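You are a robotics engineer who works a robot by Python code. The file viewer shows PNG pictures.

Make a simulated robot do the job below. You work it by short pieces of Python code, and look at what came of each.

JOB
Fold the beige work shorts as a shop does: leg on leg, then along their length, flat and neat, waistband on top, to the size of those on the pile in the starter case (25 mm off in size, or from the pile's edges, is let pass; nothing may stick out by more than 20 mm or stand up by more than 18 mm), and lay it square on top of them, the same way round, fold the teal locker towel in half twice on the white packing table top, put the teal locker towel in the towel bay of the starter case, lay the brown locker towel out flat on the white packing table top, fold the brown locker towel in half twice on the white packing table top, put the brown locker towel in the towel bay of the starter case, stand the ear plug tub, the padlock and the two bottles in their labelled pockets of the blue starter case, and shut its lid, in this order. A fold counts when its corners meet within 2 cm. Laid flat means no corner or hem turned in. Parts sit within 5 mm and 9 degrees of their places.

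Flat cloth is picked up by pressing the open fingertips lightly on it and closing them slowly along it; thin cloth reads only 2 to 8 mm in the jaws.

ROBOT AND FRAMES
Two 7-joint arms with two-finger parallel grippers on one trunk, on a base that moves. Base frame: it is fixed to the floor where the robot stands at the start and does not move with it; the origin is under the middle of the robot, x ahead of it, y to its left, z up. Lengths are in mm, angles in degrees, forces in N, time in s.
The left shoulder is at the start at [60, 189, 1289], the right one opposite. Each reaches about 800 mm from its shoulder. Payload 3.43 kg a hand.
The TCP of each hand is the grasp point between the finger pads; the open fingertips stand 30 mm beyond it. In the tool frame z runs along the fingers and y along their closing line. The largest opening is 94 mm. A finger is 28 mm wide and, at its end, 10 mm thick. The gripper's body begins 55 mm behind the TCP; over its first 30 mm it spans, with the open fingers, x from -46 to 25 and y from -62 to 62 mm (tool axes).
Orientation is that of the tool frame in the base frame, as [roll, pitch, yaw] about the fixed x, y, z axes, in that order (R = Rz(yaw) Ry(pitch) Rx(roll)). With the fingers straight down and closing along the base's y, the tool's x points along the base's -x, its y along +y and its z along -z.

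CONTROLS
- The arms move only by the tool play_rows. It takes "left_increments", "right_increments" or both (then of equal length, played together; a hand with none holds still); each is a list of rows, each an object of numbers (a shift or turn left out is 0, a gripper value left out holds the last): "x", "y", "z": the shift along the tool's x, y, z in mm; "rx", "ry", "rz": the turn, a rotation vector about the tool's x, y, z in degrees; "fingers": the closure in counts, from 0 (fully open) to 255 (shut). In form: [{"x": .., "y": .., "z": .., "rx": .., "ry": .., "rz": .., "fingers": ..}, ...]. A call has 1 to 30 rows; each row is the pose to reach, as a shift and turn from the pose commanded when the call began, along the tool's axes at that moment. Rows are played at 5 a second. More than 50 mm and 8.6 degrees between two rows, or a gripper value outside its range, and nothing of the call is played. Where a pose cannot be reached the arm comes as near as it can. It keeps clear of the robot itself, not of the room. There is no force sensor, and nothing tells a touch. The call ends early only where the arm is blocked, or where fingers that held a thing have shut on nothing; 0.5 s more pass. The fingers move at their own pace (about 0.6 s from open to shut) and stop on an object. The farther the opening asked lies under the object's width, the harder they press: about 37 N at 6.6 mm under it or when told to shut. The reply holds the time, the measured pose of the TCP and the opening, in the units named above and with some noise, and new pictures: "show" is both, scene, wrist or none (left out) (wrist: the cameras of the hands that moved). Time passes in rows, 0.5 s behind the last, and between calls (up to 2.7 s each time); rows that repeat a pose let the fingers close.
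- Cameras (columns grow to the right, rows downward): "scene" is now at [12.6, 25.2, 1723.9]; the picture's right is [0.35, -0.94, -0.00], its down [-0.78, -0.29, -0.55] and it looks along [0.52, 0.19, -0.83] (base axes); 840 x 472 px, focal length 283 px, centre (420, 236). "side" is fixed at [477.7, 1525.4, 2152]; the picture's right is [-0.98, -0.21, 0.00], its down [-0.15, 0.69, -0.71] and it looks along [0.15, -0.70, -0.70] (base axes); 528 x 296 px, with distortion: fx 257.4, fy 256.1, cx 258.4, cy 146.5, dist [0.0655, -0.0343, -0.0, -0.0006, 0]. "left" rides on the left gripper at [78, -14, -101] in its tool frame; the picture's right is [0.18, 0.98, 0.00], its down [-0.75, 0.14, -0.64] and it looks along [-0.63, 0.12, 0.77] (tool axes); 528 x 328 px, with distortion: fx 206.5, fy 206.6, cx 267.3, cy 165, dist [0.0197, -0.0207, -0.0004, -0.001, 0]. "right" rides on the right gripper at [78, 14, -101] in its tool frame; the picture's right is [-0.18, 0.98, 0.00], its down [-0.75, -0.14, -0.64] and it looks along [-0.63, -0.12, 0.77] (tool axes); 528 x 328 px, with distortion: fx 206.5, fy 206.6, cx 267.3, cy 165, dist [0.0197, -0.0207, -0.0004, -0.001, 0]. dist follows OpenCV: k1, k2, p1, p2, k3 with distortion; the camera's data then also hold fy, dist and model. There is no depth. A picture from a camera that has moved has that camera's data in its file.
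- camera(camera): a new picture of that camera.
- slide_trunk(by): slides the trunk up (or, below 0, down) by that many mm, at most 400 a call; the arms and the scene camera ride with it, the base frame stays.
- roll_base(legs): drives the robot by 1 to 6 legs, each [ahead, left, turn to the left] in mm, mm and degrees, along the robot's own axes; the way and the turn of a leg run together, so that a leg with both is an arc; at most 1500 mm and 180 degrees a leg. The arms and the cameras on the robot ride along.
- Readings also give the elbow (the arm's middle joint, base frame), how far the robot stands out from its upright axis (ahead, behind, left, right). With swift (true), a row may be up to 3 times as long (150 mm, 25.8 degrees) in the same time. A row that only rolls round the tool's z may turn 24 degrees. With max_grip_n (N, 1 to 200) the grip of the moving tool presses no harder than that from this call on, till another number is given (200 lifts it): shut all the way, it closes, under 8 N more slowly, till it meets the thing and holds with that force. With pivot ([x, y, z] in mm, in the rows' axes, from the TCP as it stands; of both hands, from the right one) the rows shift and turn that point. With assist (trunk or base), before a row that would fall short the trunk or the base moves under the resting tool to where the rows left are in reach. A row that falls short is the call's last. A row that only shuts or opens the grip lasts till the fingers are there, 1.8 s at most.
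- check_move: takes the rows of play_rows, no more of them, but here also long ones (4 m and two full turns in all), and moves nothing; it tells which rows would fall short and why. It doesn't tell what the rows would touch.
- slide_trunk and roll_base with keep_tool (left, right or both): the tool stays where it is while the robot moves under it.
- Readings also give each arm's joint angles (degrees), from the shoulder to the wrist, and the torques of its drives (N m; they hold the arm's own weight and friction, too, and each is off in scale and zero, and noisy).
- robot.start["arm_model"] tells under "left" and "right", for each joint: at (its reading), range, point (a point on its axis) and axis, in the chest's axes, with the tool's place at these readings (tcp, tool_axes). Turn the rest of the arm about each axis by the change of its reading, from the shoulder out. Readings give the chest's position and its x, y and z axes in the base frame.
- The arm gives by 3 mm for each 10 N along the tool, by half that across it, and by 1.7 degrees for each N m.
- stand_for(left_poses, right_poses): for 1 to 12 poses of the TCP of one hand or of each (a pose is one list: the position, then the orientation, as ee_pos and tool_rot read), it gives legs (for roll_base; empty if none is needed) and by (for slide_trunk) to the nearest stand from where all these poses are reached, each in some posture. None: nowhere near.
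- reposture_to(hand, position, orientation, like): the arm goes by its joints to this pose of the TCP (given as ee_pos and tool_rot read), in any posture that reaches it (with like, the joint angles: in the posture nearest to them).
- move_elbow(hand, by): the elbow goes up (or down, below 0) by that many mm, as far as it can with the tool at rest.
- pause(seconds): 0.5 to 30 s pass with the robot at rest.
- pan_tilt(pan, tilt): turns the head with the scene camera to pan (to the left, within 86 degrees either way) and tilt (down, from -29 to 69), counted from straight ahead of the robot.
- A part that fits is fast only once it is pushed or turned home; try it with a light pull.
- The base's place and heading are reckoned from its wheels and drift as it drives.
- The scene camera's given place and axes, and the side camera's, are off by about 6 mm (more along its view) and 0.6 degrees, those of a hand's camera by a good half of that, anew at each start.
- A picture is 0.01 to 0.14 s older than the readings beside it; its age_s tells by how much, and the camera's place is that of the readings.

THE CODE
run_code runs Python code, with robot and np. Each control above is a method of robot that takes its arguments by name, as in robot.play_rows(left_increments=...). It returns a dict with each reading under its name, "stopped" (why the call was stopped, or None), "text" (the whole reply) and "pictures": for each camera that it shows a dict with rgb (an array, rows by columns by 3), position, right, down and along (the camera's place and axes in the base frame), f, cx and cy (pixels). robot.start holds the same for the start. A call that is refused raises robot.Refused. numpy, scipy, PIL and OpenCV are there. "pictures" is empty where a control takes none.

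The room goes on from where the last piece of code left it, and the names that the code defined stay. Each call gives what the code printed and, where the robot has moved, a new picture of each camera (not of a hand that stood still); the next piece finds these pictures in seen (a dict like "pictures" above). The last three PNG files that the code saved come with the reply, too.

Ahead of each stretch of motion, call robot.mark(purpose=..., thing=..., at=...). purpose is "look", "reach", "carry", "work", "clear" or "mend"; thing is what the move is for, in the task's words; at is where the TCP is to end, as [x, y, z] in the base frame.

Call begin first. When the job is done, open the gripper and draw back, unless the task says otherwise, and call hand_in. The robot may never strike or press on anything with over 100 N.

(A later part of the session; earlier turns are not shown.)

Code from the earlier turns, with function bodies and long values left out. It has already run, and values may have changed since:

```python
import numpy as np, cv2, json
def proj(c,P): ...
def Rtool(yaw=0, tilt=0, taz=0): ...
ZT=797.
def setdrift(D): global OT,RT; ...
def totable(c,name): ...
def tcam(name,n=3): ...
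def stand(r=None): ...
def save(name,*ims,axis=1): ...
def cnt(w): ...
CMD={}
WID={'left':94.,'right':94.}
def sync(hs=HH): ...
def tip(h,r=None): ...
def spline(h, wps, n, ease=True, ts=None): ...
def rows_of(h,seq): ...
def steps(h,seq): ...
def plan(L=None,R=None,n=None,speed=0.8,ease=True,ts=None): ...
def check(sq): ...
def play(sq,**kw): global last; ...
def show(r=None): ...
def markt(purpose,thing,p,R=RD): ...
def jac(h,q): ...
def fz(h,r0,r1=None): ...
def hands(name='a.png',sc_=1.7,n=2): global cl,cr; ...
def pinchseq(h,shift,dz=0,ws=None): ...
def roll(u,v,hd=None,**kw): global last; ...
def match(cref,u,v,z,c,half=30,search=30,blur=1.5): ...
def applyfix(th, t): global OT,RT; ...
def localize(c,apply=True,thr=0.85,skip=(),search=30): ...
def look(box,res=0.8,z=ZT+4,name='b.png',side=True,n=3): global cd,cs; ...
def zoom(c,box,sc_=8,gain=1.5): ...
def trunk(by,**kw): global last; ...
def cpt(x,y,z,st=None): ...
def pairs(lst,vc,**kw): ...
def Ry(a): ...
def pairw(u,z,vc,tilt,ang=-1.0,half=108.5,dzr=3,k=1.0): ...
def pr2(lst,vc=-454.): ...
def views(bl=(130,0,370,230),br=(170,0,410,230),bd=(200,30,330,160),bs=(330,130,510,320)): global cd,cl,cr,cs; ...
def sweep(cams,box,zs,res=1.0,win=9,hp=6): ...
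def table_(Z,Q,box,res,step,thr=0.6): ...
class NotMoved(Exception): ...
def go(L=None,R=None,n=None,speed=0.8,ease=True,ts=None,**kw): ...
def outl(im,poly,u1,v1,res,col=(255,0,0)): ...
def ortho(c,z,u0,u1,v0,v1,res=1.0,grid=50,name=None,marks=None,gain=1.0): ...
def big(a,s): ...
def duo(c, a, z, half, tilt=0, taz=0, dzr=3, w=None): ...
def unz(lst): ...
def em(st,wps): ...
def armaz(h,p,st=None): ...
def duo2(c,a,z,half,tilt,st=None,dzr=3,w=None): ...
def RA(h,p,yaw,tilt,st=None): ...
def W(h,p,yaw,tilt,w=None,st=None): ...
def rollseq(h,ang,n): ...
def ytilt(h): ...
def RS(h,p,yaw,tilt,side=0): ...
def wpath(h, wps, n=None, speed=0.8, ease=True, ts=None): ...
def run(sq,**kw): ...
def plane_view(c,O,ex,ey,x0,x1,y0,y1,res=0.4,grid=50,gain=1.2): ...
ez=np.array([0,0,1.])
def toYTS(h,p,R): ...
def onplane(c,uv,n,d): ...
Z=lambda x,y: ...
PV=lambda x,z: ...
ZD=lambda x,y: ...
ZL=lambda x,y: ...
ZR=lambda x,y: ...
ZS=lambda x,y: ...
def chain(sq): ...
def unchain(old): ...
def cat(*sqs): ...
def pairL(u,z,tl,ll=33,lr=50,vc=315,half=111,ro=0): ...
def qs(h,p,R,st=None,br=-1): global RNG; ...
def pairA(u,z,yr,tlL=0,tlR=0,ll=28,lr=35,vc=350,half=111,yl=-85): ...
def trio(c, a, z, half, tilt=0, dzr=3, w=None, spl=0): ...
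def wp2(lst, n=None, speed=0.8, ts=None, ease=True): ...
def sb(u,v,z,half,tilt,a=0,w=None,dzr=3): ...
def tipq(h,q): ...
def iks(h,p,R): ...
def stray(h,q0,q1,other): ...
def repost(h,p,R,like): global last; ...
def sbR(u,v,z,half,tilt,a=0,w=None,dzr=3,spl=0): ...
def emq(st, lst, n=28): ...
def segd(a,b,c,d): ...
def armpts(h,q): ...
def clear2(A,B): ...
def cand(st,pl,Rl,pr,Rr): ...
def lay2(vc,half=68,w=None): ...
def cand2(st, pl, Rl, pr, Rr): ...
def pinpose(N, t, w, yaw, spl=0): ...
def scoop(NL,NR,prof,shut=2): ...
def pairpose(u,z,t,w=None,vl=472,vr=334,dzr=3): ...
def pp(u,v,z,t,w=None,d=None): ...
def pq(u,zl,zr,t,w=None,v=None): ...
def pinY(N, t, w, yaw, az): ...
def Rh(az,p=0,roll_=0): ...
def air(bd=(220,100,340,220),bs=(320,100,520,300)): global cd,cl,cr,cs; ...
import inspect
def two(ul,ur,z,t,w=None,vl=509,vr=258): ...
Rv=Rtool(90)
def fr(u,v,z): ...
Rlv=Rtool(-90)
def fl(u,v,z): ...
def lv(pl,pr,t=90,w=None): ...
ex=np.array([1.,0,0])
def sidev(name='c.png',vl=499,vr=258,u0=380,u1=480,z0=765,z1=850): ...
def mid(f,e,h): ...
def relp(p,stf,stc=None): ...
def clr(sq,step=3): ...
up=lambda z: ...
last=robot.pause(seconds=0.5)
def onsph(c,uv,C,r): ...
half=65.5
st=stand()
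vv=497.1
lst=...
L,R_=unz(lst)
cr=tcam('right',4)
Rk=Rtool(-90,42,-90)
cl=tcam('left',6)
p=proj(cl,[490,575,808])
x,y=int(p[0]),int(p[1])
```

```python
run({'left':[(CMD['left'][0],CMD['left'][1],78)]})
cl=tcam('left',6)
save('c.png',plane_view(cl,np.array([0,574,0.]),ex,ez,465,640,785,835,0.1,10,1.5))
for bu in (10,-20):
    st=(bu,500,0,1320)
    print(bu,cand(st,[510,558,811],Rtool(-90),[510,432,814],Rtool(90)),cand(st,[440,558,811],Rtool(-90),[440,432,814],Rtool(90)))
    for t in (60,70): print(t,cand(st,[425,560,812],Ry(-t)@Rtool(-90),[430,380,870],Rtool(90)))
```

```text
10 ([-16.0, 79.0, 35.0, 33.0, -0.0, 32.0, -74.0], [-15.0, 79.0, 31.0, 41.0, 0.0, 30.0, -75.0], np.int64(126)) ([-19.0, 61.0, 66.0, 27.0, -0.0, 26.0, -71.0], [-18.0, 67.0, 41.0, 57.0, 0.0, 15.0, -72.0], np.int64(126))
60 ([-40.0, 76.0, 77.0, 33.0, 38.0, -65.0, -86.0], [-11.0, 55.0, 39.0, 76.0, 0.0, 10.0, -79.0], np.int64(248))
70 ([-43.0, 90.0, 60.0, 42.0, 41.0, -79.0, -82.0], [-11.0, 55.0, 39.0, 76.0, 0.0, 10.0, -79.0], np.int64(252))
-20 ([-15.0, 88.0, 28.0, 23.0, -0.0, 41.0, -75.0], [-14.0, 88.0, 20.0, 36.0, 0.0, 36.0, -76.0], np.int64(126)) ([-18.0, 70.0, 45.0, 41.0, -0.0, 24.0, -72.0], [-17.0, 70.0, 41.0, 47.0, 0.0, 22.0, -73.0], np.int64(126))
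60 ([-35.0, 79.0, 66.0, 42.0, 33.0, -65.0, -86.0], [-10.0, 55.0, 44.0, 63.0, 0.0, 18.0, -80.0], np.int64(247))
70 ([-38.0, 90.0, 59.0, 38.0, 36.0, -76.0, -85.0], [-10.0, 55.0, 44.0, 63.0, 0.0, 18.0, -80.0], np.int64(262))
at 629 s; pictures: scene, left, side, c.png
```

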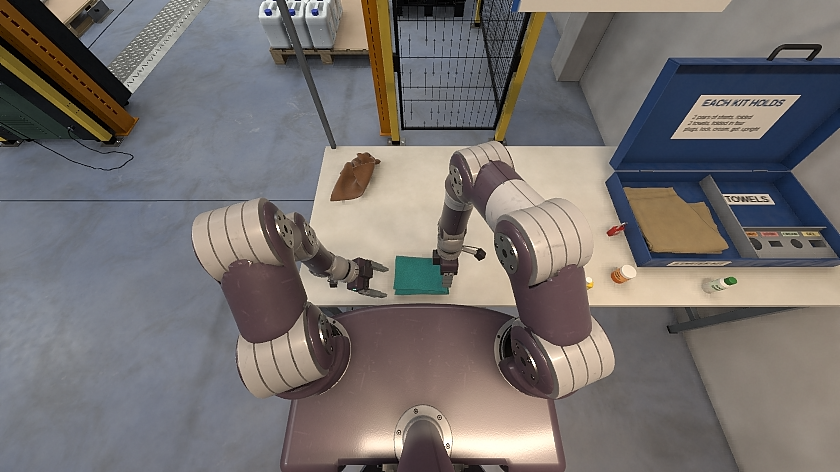

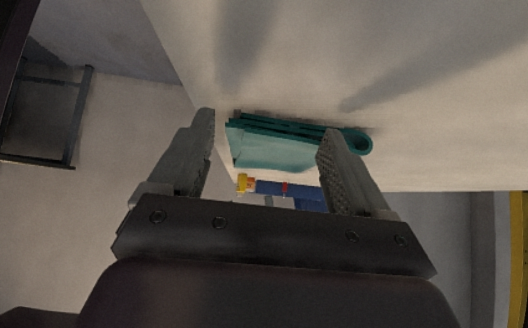

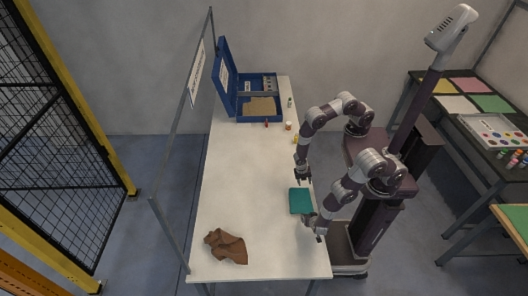

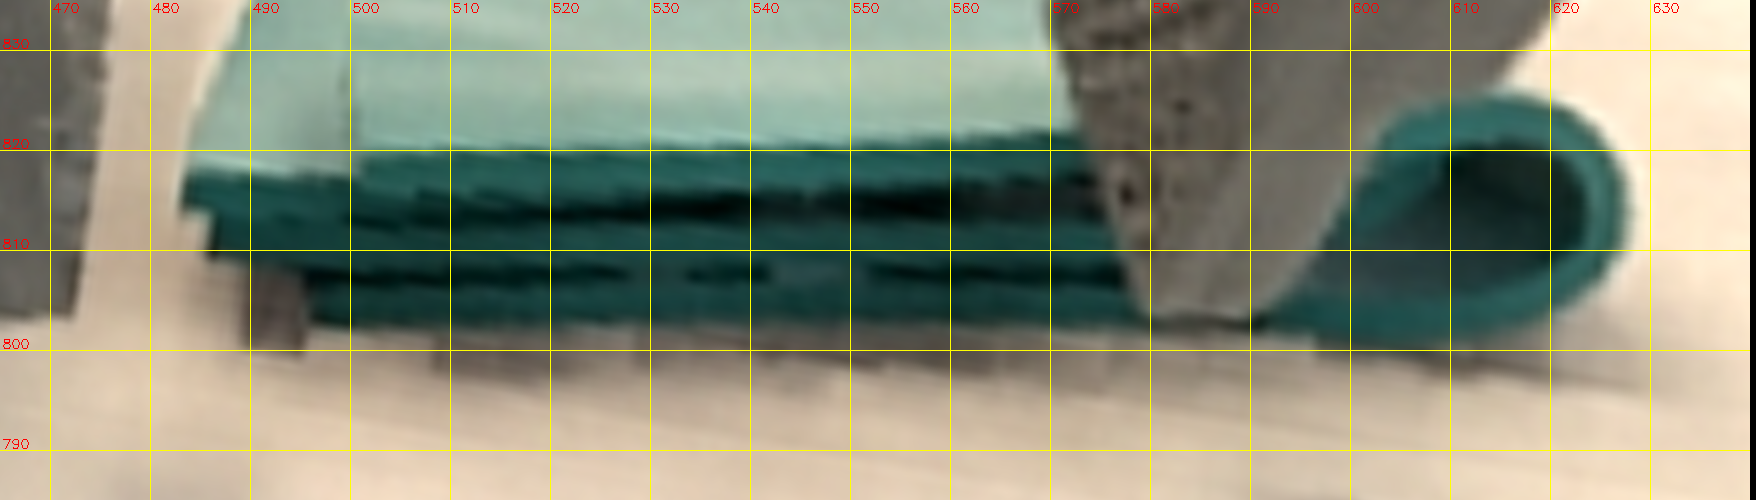

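```python
markt('mend','teal locker towel',[440,495,812])
stf=(0,500,0,1320)
pl=relp([510,558,850],stf); pr=relp([512,434,853],stf)
go([([590,590,862],Rtool(-90,20,-110),76),(pl,Rlv,75)],[([610,418,875],Ry(6)@Rv,70),(pr,Rv,75)],speed=0.8)
roll(*stf[:3]); cs=localize(tcam('scene',4),search=45,skip=('shNL',)); sync(); show()
cl=tcam('left',3);cr=tcam('right',3)
save('c.png',ortho(cl,ZT+14,430,640,500,620,0.22,10),ortho(cr,ZT+17,430,640,360,480,0.22,10))
```

```text
too few landmarks ['towR 0.97'] [[ 877.2 -913.1]] [[ 875. -916.]]
t 633.3 stop None stand [  -1.7  501.2    0.2 1320.3]
  left tip [509.6 558.3 850.3] err [0. 0. 0.] z [0.0, -0.0, -1.0] w 75.1 q [-16.7, 70.2, 33.5, 45.6, -0.3, 30.2, -73.1] tq [-1.78, -15.39, -10.97, -2.55, -0.05, 0.09, 0.1]
  right tip [510.6 434.2 853. ] err [0. 0. 0.] z [-0.0, -0.0, -1.0] w 73.8 q [-15.2, 72.4, 24.9, 55.0, -0.3, 27.5, -74.3] tq [-1.1, -15.63, -6.76, -3.5, -0.18, 0.13, 0.12]
at 633 s; pictures: scene, right, left, side, c.png
```

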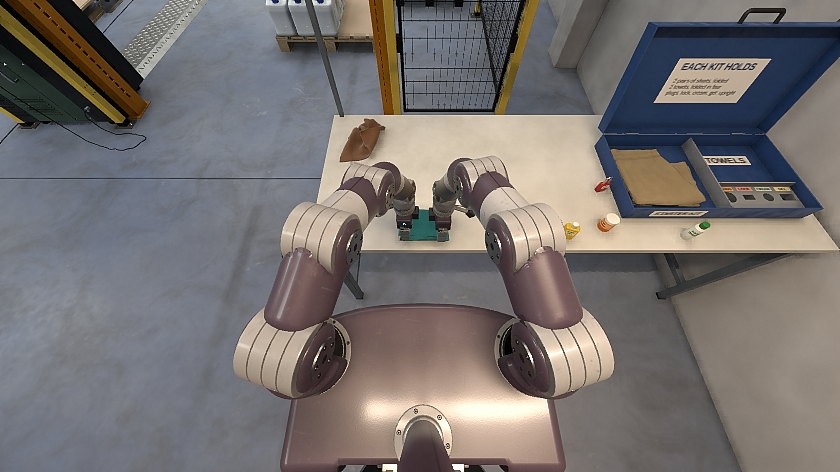

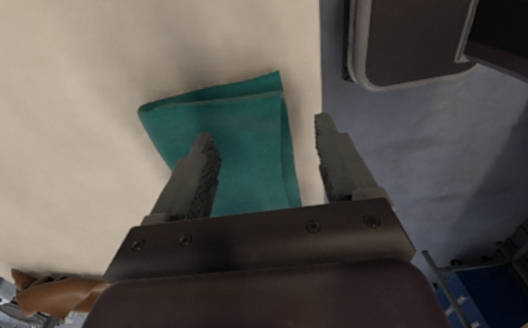

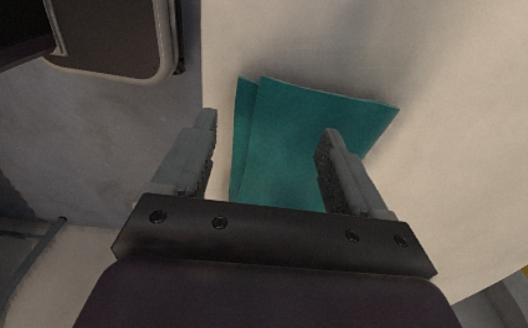

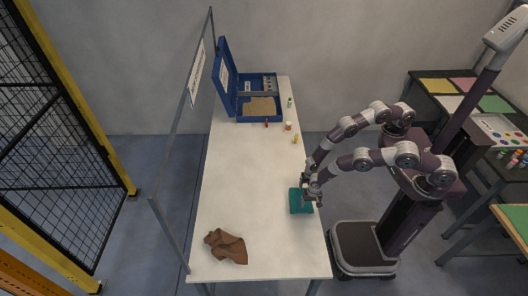

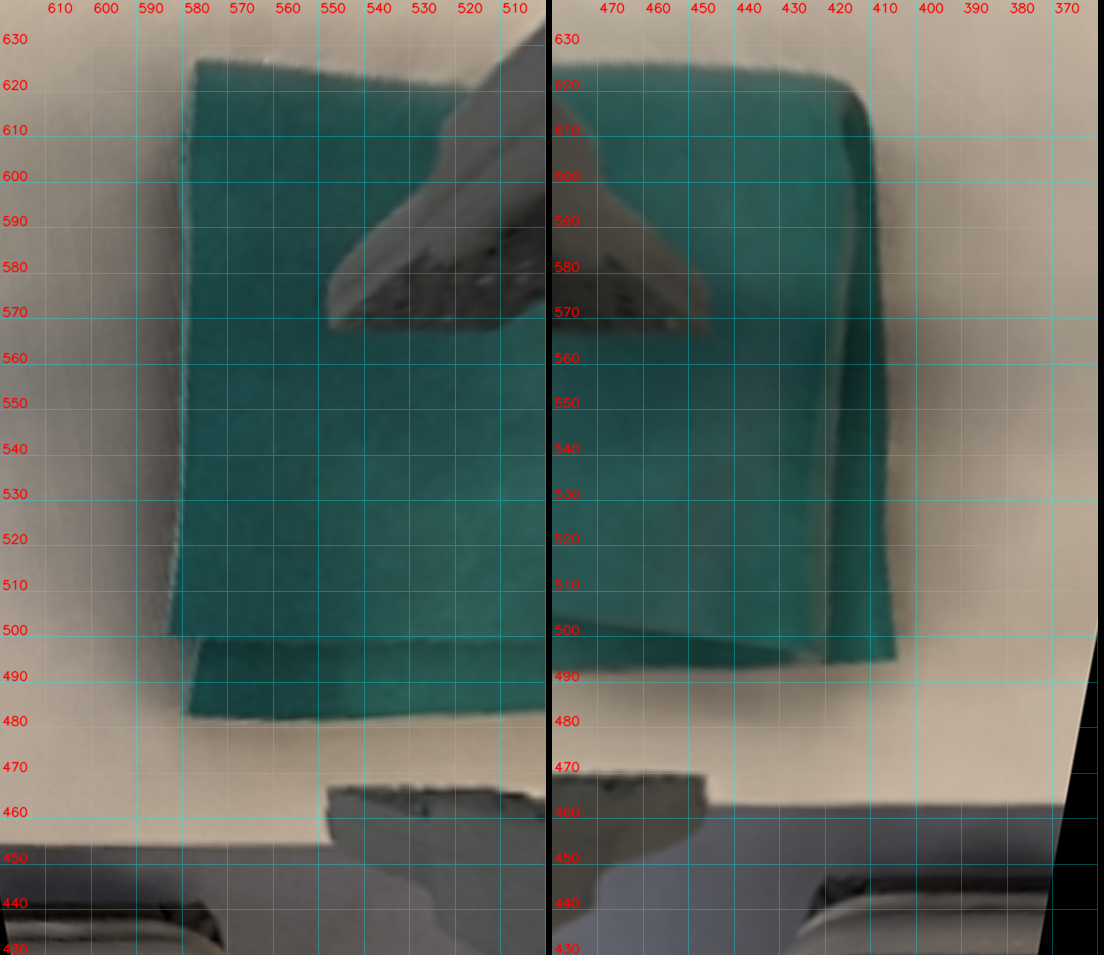

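```python
go([([510,558,822],Rlv,None),([510,558,812],Rlv,None)],[([511,434,825],Rv,None),([511,434,815.5],Rv,None)],n=4); show()
go([([441,558,811.5],Rlv,None),([440,558,826],Rlv,None),([436,560,846],Rlv,None)],[([443,434,814.5],Rv,None),([442,434,830],Rv,None),([440,428,852],Rv,None)],n=11,ts=[0.62,0.8,1])
Rt=Ry(-68)@Rtool(-90)
sq=plan([([418,566,842],Ry(-30)@Rlv,50),([400,570,836],Rt,26)],[([440,410,865],Rv,64),([440,400,872],Rv,53)],speed=0.8)
print(check(sq),clr(sq))
old=chain(sq); print(check(plan([([410,570,800],Rt,26),([438,570,796],Rt,26),([436,570,820],Rt,26)],None))); unchain(old)
cl=tcam('left',3)
save('c.png',ortho(cl,ZT+14,390,600,500,620,0.22,10))
```

```text
t 634.5 stop None stand [  -1.7  501.2    0.2 1320.5]
  left tip [506.9 557.9 813.5] err [-3.1 -0.1  1.5] z [0.01, -0.0, -1.0] w 75.1 q [-16.8, 79.6, 29.9, 39.5, -0.3, 30.5, -73.0] tq [-0.9, -15.72, -10.93, -2.65, -0.05, -0.05, 0.05]
  right tip [508.4 434.8 818.2] err [-2.6  0.8  2.7] z [0.01, -0.0, -1.0] w 73.8 q [-15.2, 80.5, 22.7, 48.8, -0.4, 27.6, -74.2] tq [-0.99, -15.27, -6.11, -3.2, -0.15, 0.06, 0.05]
left hand would fall short: row 10, 11, 12, 13 (row 10: the arm would meet the robot's body; short by 4.0 mm and 4.0 degrees; the last pose is in reach with the trunk moved by -50.0 mm; with assist the robot looks for a place from which the rows are in reach) [(146, -5, 16), (179, -37, 15), (199, -62, 15), (214, -80, 15), (223, -83, 15)]
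every row is in reach
at 637 s; pictures: scene, right, left, side, c.png
```

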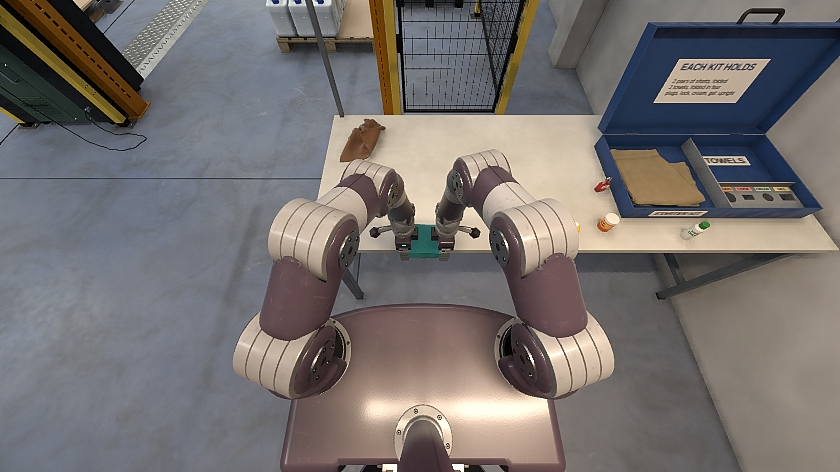

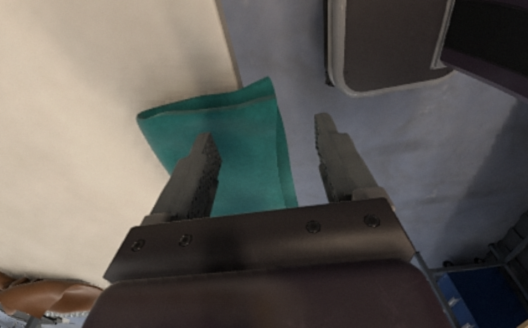

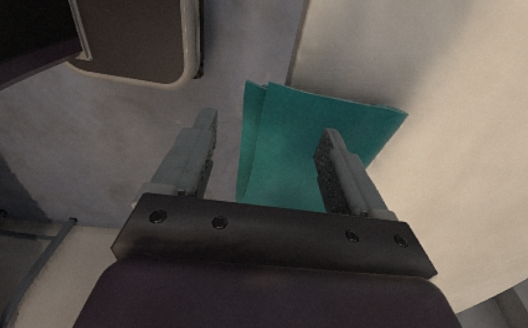

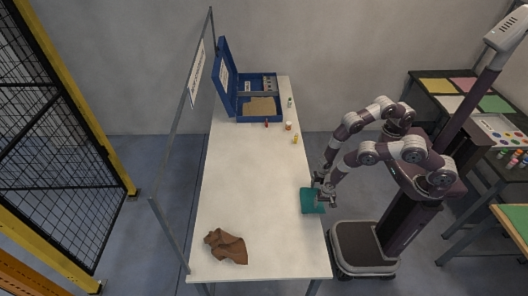

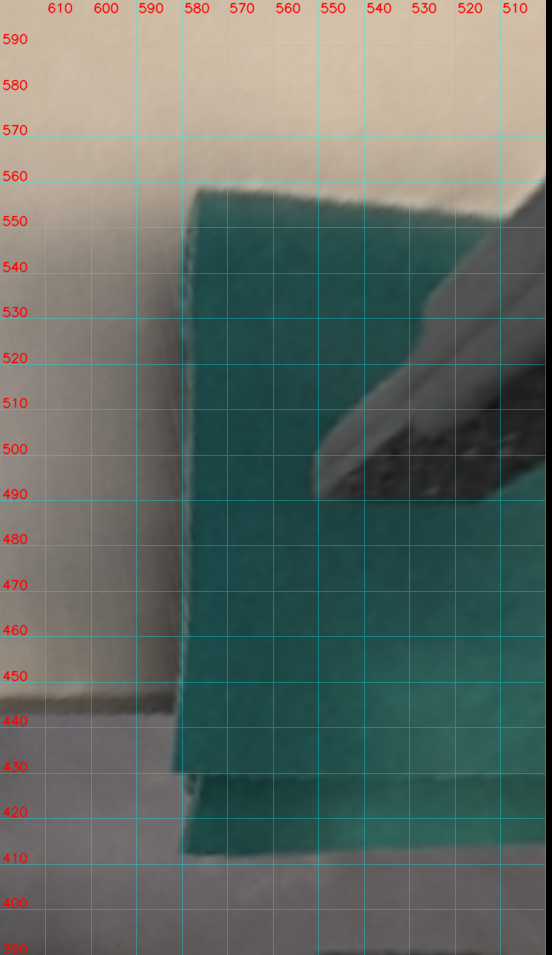

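```python
for t,du in [(56,0),(60,0),(68,40),(72,60),(78,70)]:
    Rt=Ry(-t)@Rtool(-90); D=np.array([du,0,0.])
    print(t,du,check(plan([([425,566,842]+D,Ry(-30)@Rlv,50),([410,570,836]+D,Rt,26),([414,570,808]+D,Rt,26),([438,570,798]+D,Rt,26),([436,570,820]+D,Rt,26),([420,570,825]+D,Rt,26)],[([440,410,865]+D,Rv,64),([440,400,872]+D,Rv,53)],speed=1))[:150])
```

```text
56 0 left hand would fall short: row 8, 9, 10, 11 (row 8: the arm would meet the robot's body; short by 4.0 mm and 4.0 degrees; another posture of the arm 
60 0 left hand would fall short: row 9, 10, 11, 12 (row 9: joint 3, 6 at its end (1 is at the shoulder); short by 10.0 mm and 8.0 degrees; another posture 
68 40 left hand would fall short: row 9, 10, 11, 12, 13 (row 9: the arm would meet the robot's body; short by 6.0 mm and 6.0 degrees; another posture of the
72 60 left hand would fall short: row 9, 10, 11, 12, 13, 14 (row 9: the arm would meet the robot's body; short by 6.0 mm and 6.0 degrees; another posture of
78 70 left hand would fall short: row 9, 10, 11, 12, 13, 14 (row 9: the arm would meet the robot's body; short by 5.0 mm and 6.0 degrees; another posture of
at 637 s; pictures: scene, side
```

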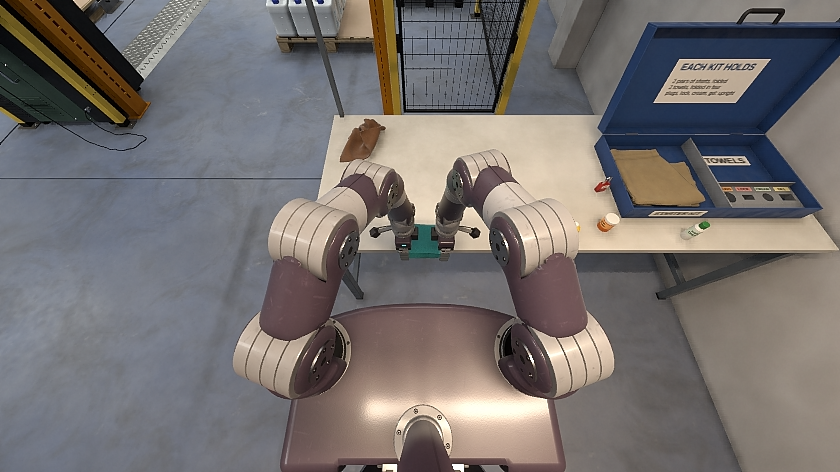

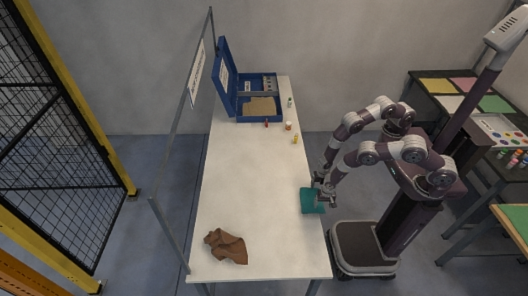

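```python
def swing(t,D=np.zeros(3)):
    Rt=Ry(-t)@Rtool(-90)
    a=wpath('left',[(np.array([428,565,845])+D,-90,32,55)],n=5,ease=False)
    old=chain({'left':a}); b=spline('left',[(np.array([408,570,836])+D,Rt,26)],8); unchain(old)
    r=spline('right',[([440,400,872]+D,Rv,53)],13)
    return {'left':a+b,'right':r},Rt
for t in (60,68):
    sq,Rt=swing(t); print(t,steps('left',sq['left']),check(sq)[:200])
    old=chain(sq); s2=plan([([414,570,808],Rt,26),([438,570,798],Rt,26),([436,570,820],Rt,26),([420,570,825],Rt,26)],None,speed=1); unchain(old)
    s2['right']=[sq['right'][-1]]*len(s2['left']); print(check(cat(sq,s2))[:200])
```

```text
60 0.7441949927709677 every row is in reach
every row is in reach
68 0.7441949927709677 every row is in reach
every row is in reach
at 637 s; pictures: scene, side
```

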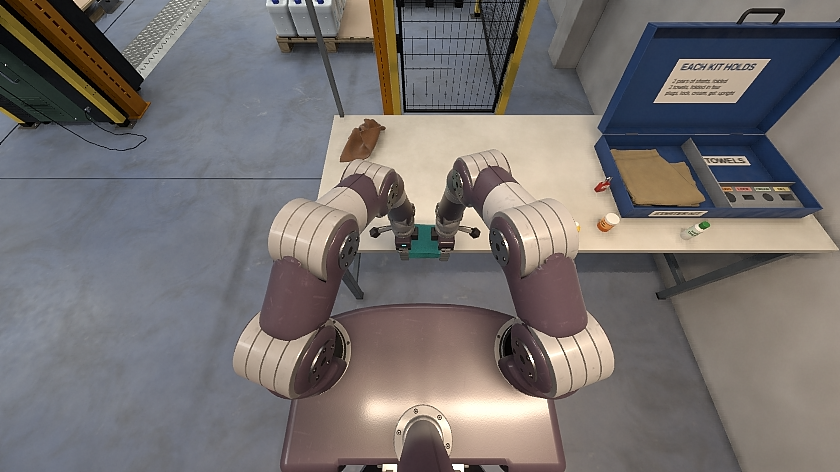

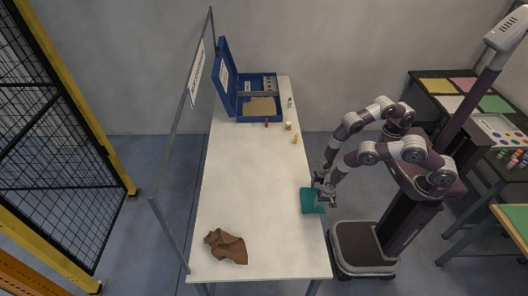

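```python
sq,Rt=swing(70); run(sq); show()
cl=tcam('left',5)
save('c.png',plane_view(cl,np.array([0,581,0.]),ex,ez,385,500,765,850,0.11,10,1.5))
save('a.png',zoom(cl,(190,40,330,170),7))
look((380,620,380,640),0.4,z=ZT+12,side=False)
```

```text
STOPPED stopped in row 12 (right hand): the arm was blocked; the commanded pose is now the measured one
Traceback (most recent call last):
  File "code281", line 1, in <module>
    sq,Rt=swing(70); run(sq); show()
                     ~~~^^^^
  File "code94", line 30, in run
    if not play(sq,**kw): raise NotMoved('stopped: '+str(last['stopped']))
                          ^^^^^^^^^^^^^^^^^^^^^^^^^^^^^^^^^^^^^^^^^^^^^^^^
NotMoved: stopped: stopped in row 12 (right hand): the arm was blocked; the commanded pose is now the measured one
at 641 s; pictures: scene, right, left, side
```

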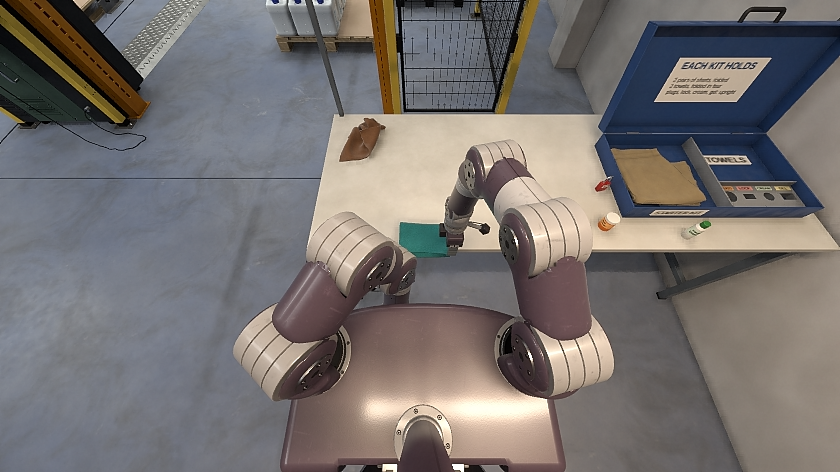

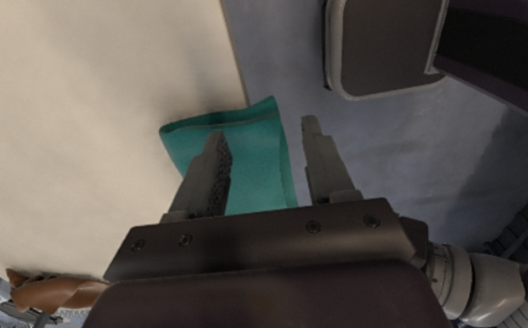

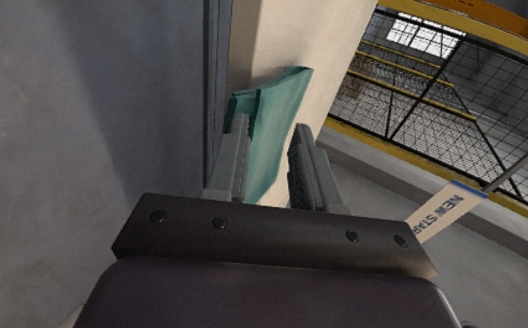

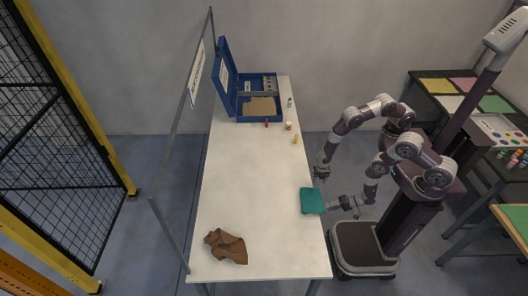

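```python
show(); WID['left']=last['left_width']; WID['right']=last['right_width']
cl=tcam('left',5)
save('c.png',plane_view(cl,np.array([0,581,0.]),ex,ez,385,500,765,850,0.11,10,1.5))
save('a.png',zoom(cl,(190,40,330,170),7))
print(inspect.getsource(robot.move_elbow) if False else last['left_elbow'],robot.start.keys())
```

```text
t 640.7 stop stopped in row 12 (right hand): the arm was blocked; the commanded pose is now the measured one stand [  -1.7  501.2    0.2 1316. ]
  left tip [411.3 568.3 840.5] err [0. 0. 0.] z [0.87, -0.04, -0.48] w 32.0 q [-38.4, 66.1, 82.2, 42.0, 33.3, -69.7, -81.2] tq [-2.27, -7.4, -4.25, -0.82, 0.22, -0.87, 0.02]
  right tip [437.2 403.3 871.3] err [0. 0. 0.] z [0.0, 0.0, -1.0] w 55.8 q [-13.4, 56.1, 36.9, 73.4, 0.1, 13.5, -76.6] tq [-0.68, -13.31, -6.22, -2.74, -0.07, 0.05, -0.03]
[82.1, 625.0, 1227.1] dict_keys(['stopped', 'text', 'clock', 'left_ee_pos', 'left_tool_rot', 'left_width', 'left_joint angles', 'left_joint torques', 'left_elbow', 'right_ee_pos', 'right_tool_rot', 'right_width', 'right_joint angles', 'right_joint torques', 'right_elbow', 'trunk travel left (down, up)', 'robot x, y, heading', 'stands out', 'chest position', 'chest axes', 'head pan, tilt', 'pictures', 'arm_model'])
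at 641 s; pictures: c.png, a.png
```

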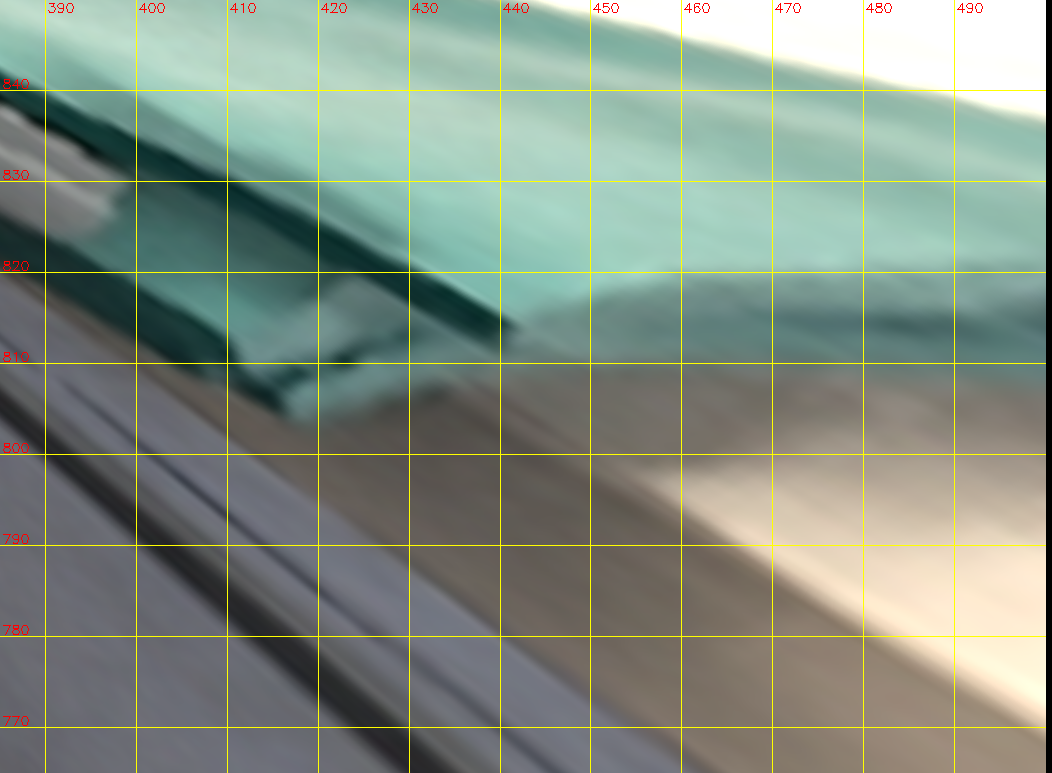

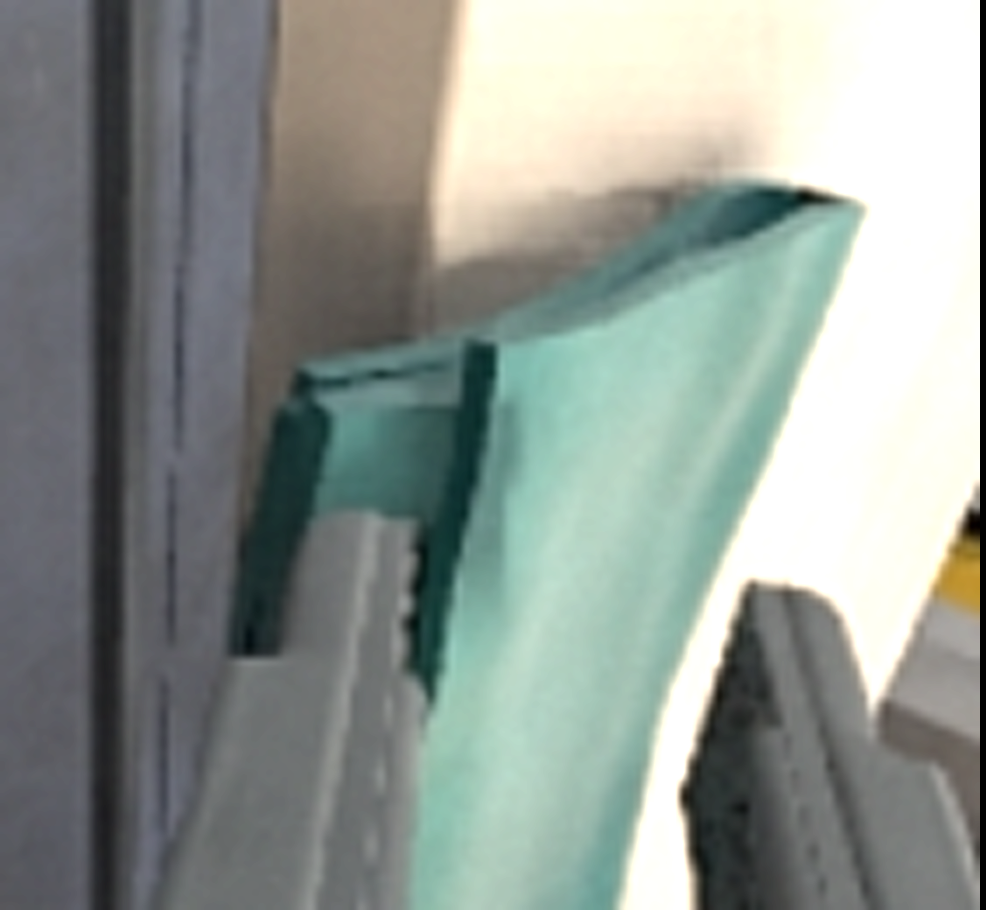

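```python
st=stand(); roll(st[0]-55,st[1],st[2])
Rt=Ry(-70)@Rtool(-90)
go([([430,568,850],Rt,26),([472,568,846],Rt,26),([473,568,834.5],Rt,26)],None,speed=0.7); show()
go([([466,568,834.5],Rt,26),([463,570,844],Rt,26),([440,572,846],Rt,26),([418,572,836],Rt,26)],None,n=8,ts=[0.3,0.5,0.75,1]); show()
cl=tcam('left',5)
save('c.png',plane_view(cl,np.array([0,582,0.]),ex,ez,385,500,765,850,0.11,10,1.5))
save('a.png',zoom(cl,(190,50,330,180),7))
look((380,620,380,640),0.4,z=ZT+12,side=False)
```

```text
t 644.8 stop None stand [ -52.8  504.1    0.4 1312.3]
  left tip [473.2 568.7 834.6] err [0.2 0.7 0.1] z [0.94, 0.0, -0.34] w 25.2 q [-26.6, 83.6, 57.8, 36.3, 26.9, -68.0, -91.3] tq [-0.76, -11.23, -5.1, -0.88, 0.02, -0.77, -0.01]
  right tip [382.  404.1 871.3] err [ 0.7  0.1 -0.1] z [-0.0, 0.0, -1.0] w 55.8 q [-13.4, 55.9, 35.8, 74.9, 0.1, 13.3, -76.6] tq [-0.85, -14.16, -5.59, -2.41, -0.13, 0.04, 0.01]
t 646.9 stop None stand [ -52.8  504.1    0.4 1312.3]
  left tip [418.6 572.6 836. ] err [0.6 0.6 0. ] z [0.94, 0.0, -0.34] w 25.2 q [-31.8, 80.2, 64.9, 40.8, 30.7, -75.2, -87.0] tq [-0.07, -10.6, -5.17, -0.8, 0.02, -1.0, -0.02]
  right tip [382.  404.  871.3] err [ 0.7  0.  -0.1] z [-0.0, 0.0, -1.0] w 55.8 q [-13.4, 55.9, 35.8, 74.9, 0.1, 13.3, -76.6] tq [-0.78, -13.51, -5.67, -2.9, -0.11, 0.05, 0.02]
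at 647 s; pictures: scene, right, left, side, c.png, a.png, b.png
```

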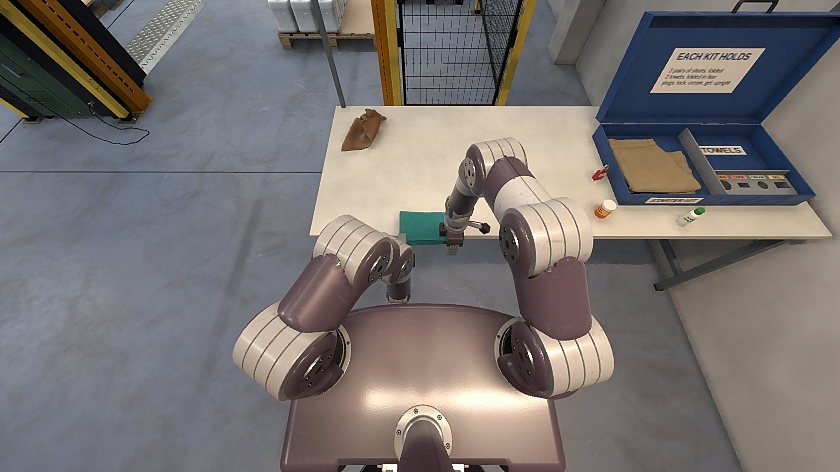

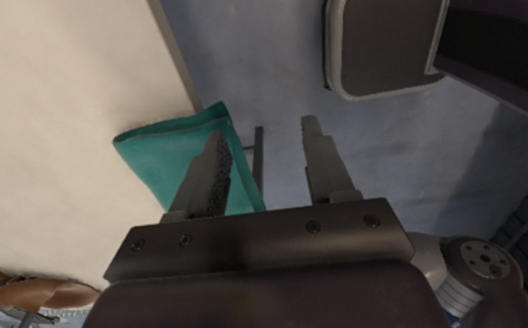

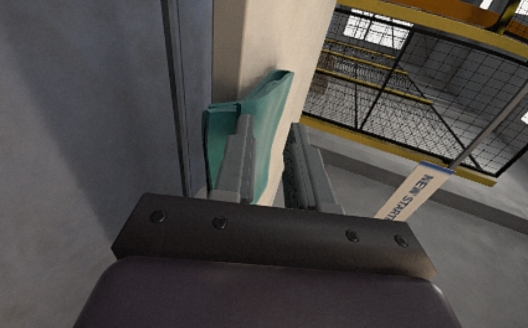

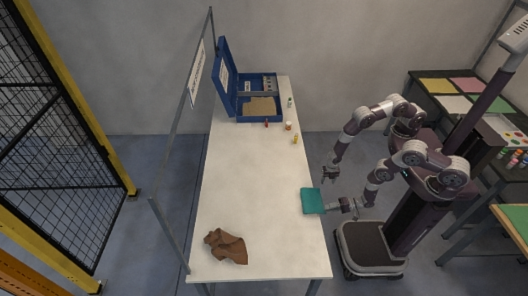

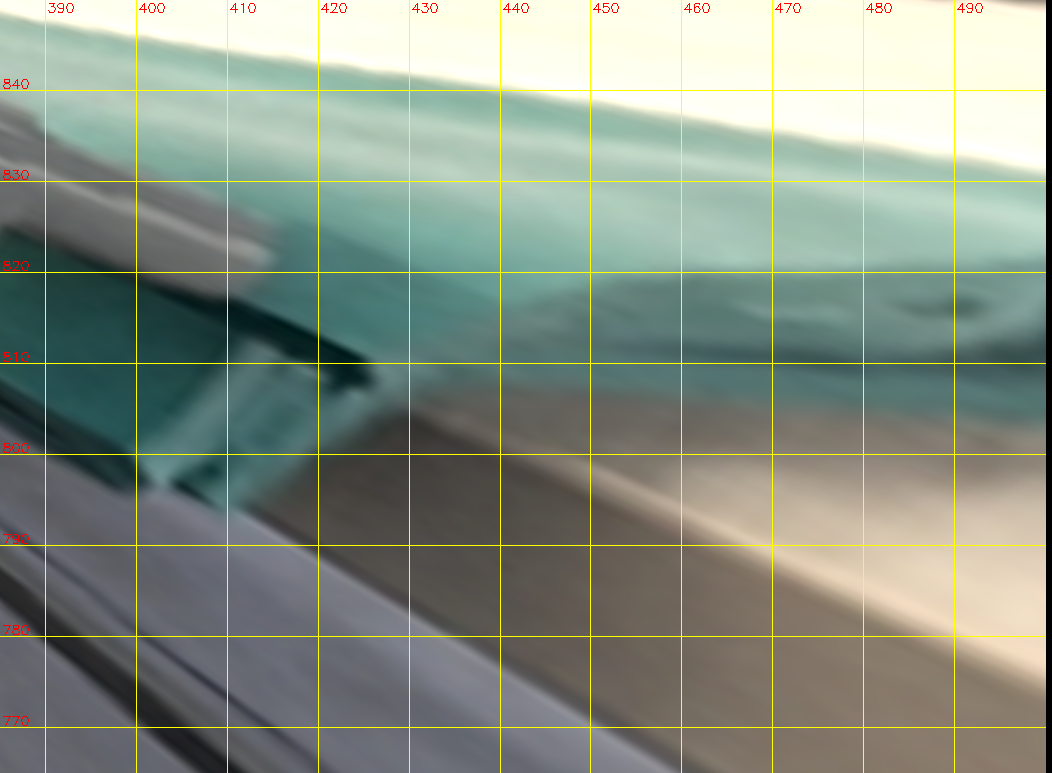

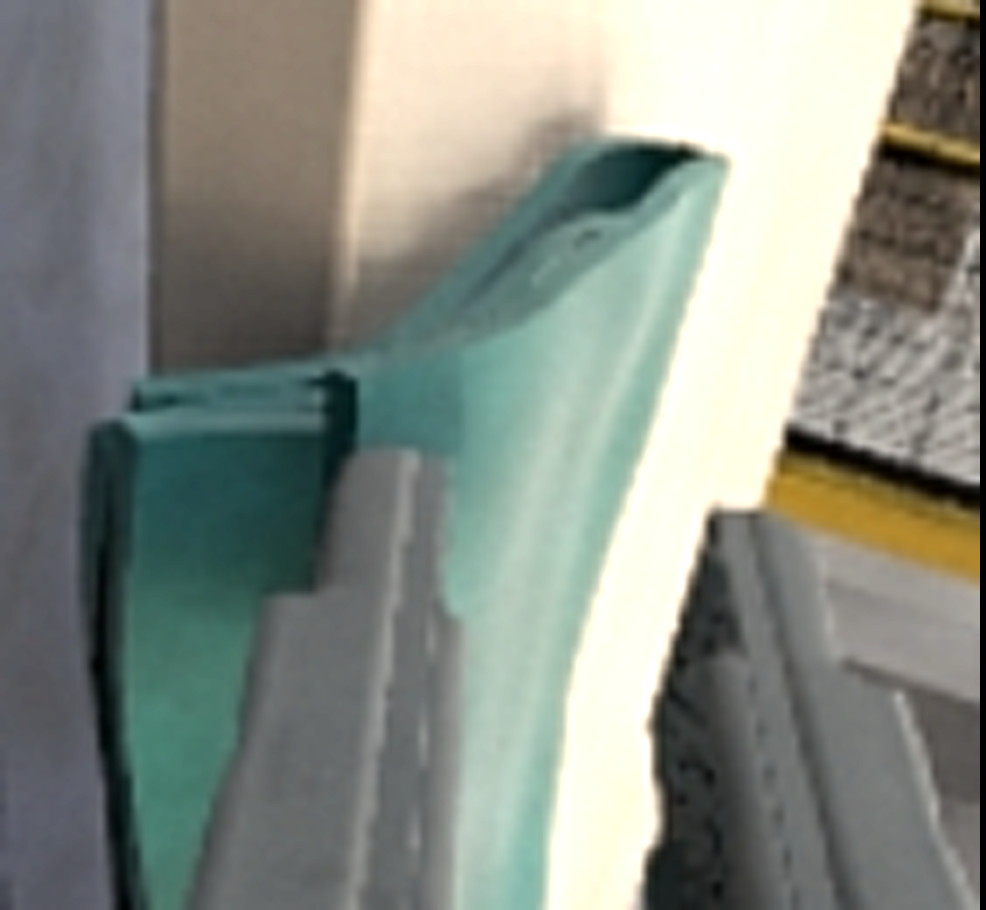

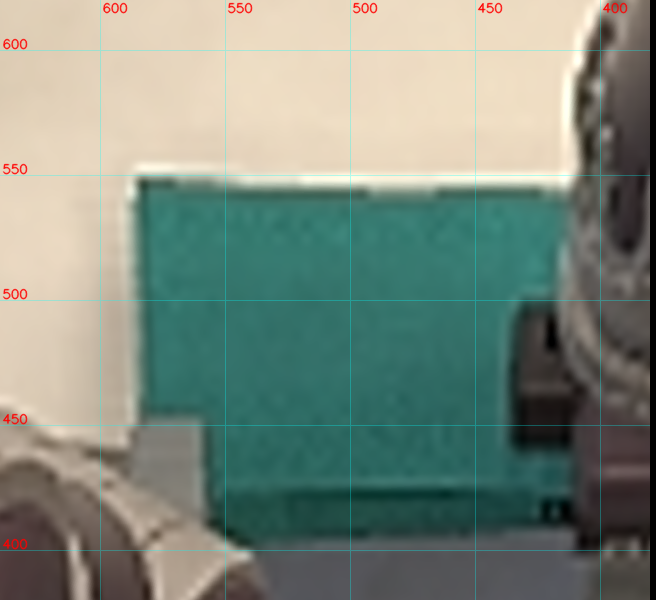

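```python
def low(u,z,w,v=572,t=70): return (np.array([u+w/2*np.cos(np.radians(t)),v,z+w/2*np.sin(np.radians(t))]),Ry(-t)@Rtool(-90),w)
go([low(411,812,38),low(411,798,40),low(418,793,40),low(428,792,40)],None,n=8); show()
cl=tcam('left',5)
save('c.png',plane_view(cl,np.array([0,582,0.]),ex,ez,385,500,765,850,0.11,10,1.5))
save('a.png',zoom(cl,(190,50,330,180),7))
```

```text
t 648.7 stop None stand [ -52.8  504.1    0.4 1312.3]
  left tip [434.9 573.  810.8] err [0.1 1.  0. ] z [0.94, 0.0, -0.34] w 41.1 q [-29.8, 88.9, 58.2, 35.1, 29.3, -72.1, -89.0] tq [-0.66, -11.56, -5.02, -0.8, 0.05, -0.99, 0.07]
  right tip [382.1 404.  871.3] err [ 0.8  0.1 -0.1] z [-0.0, 0.0, -1.0] w 55.8 q [-13.4, 55.9, 35.8, 74.9, 0.1, 13.3, -76.6] tq [-0.92, -13.81, -6.61, -2.88, -0.13, 0.04, 0.05]
at 649 s; pictures: scene, left, side, c.png, a.png
```

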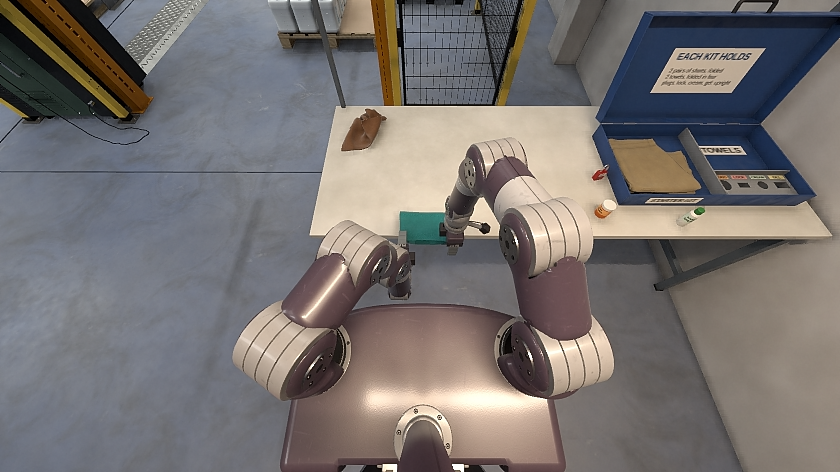

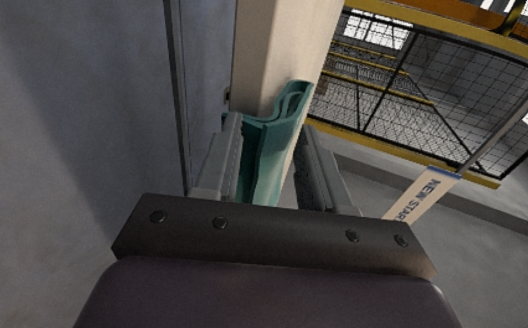

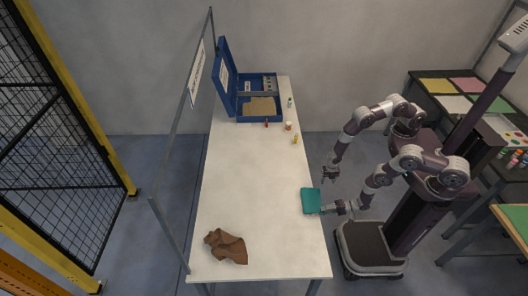

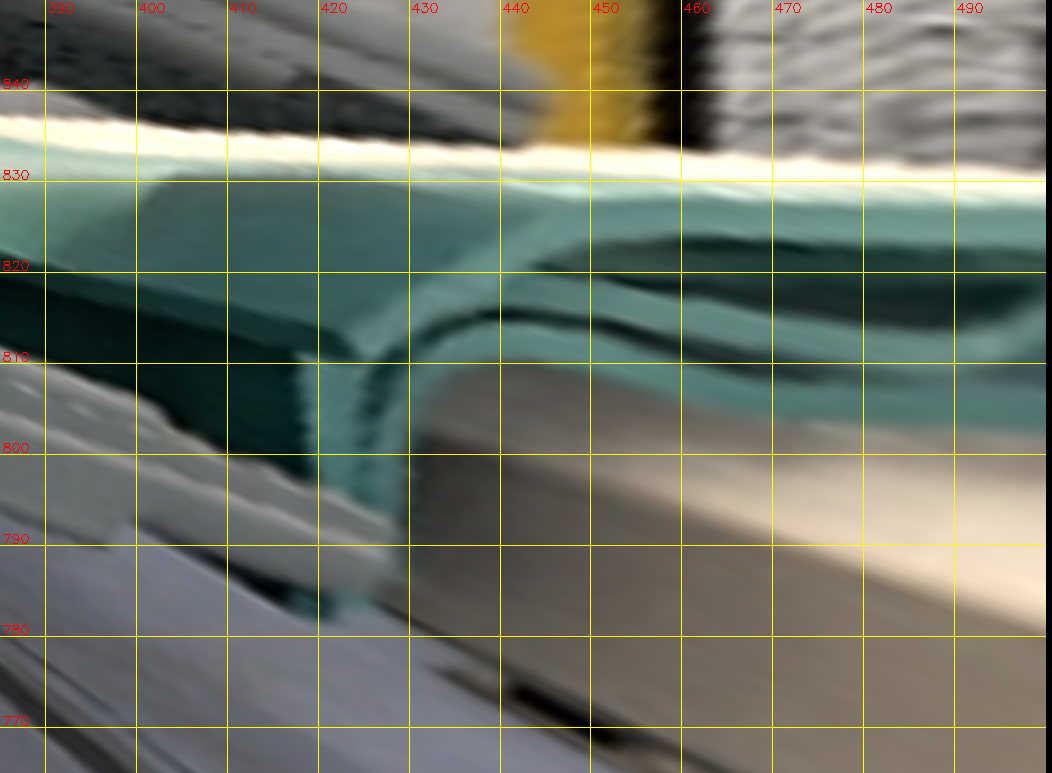

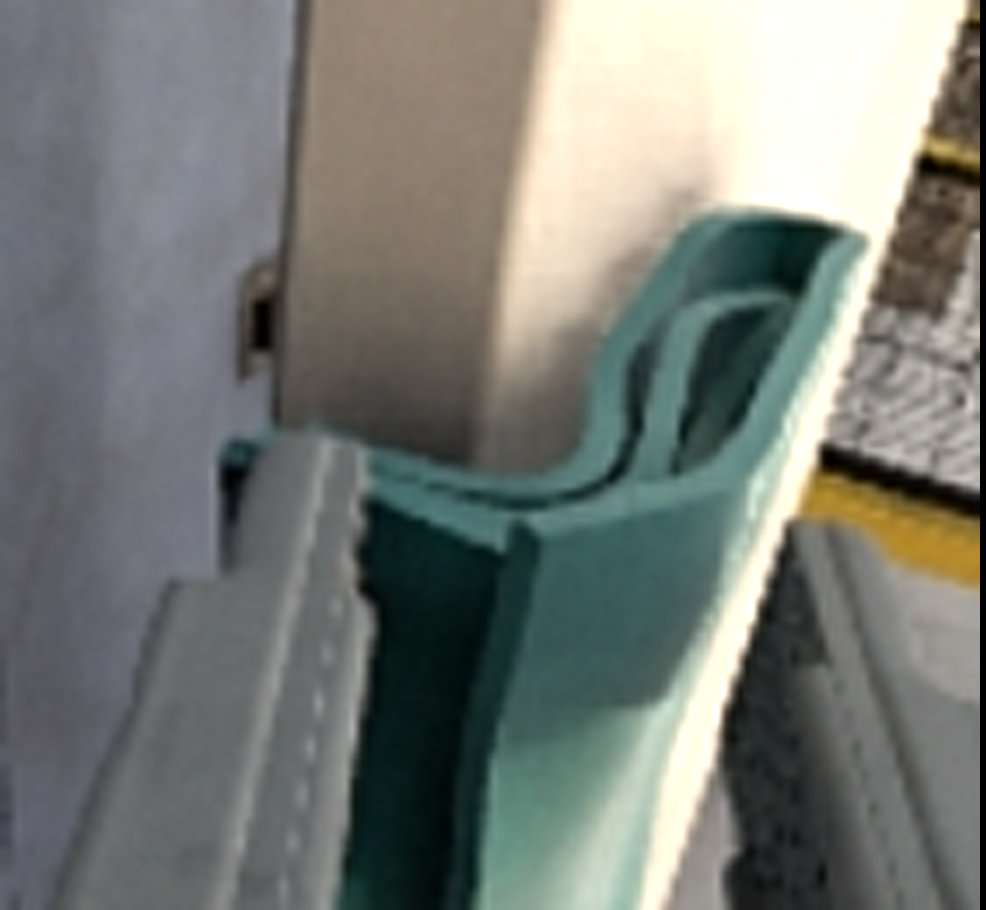

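```python
seq=[low(429,795,38),low(429,799,33),low(428.5,803,28),low(427.5,807,23),low(426.5,811,18),low(425.5,815,13),low(424.5,818,7),low(424.5,819.5,2.7),low(424.5,819.5,2.7),low(424.5,819.5,2.7)]
seq=[(p,R,(0 if w<3 else w)) for p,R,w in seq]
run({'left':seq}); show()
cl=tcam('left',5)
save('c.png',plane_view(cl,np.array([0,582,0.]),ex,ez,385,560,765,850,0.11,10,1.5))
save('a.png',zoom(cl,(190,50,330,180),7))
```

```text
t 651.2 stop None stand [ -52.8  504.1    0.4 1312.3]
  left tip [425.4 572.8 820.5] err [ 0.4  0.8 -0.3] z [0.94, -0.0, -0.34] w 2.7 q [-30.8, 85.2, 61.3, 37.8, 29.9, -73.6, -87.5] tq [-0.6, -11.27, -4.63, -0.79, 0.08, -1.03, -0.01]
  right tip [382.  404.  871.3] err [ 0.7  0.  -0.1] z [-0.0, 0.0, -1.0] w 55.8 q [-13.4, 55.9, 35.8, 74.9, 0.1, 13.3, -76.6] tq [-0.69, -13.91, -5.98, -2.65, -0.17, 0.02, 0.08]
at 651 s; pictures: scene, left, side, c.png, a.png
```

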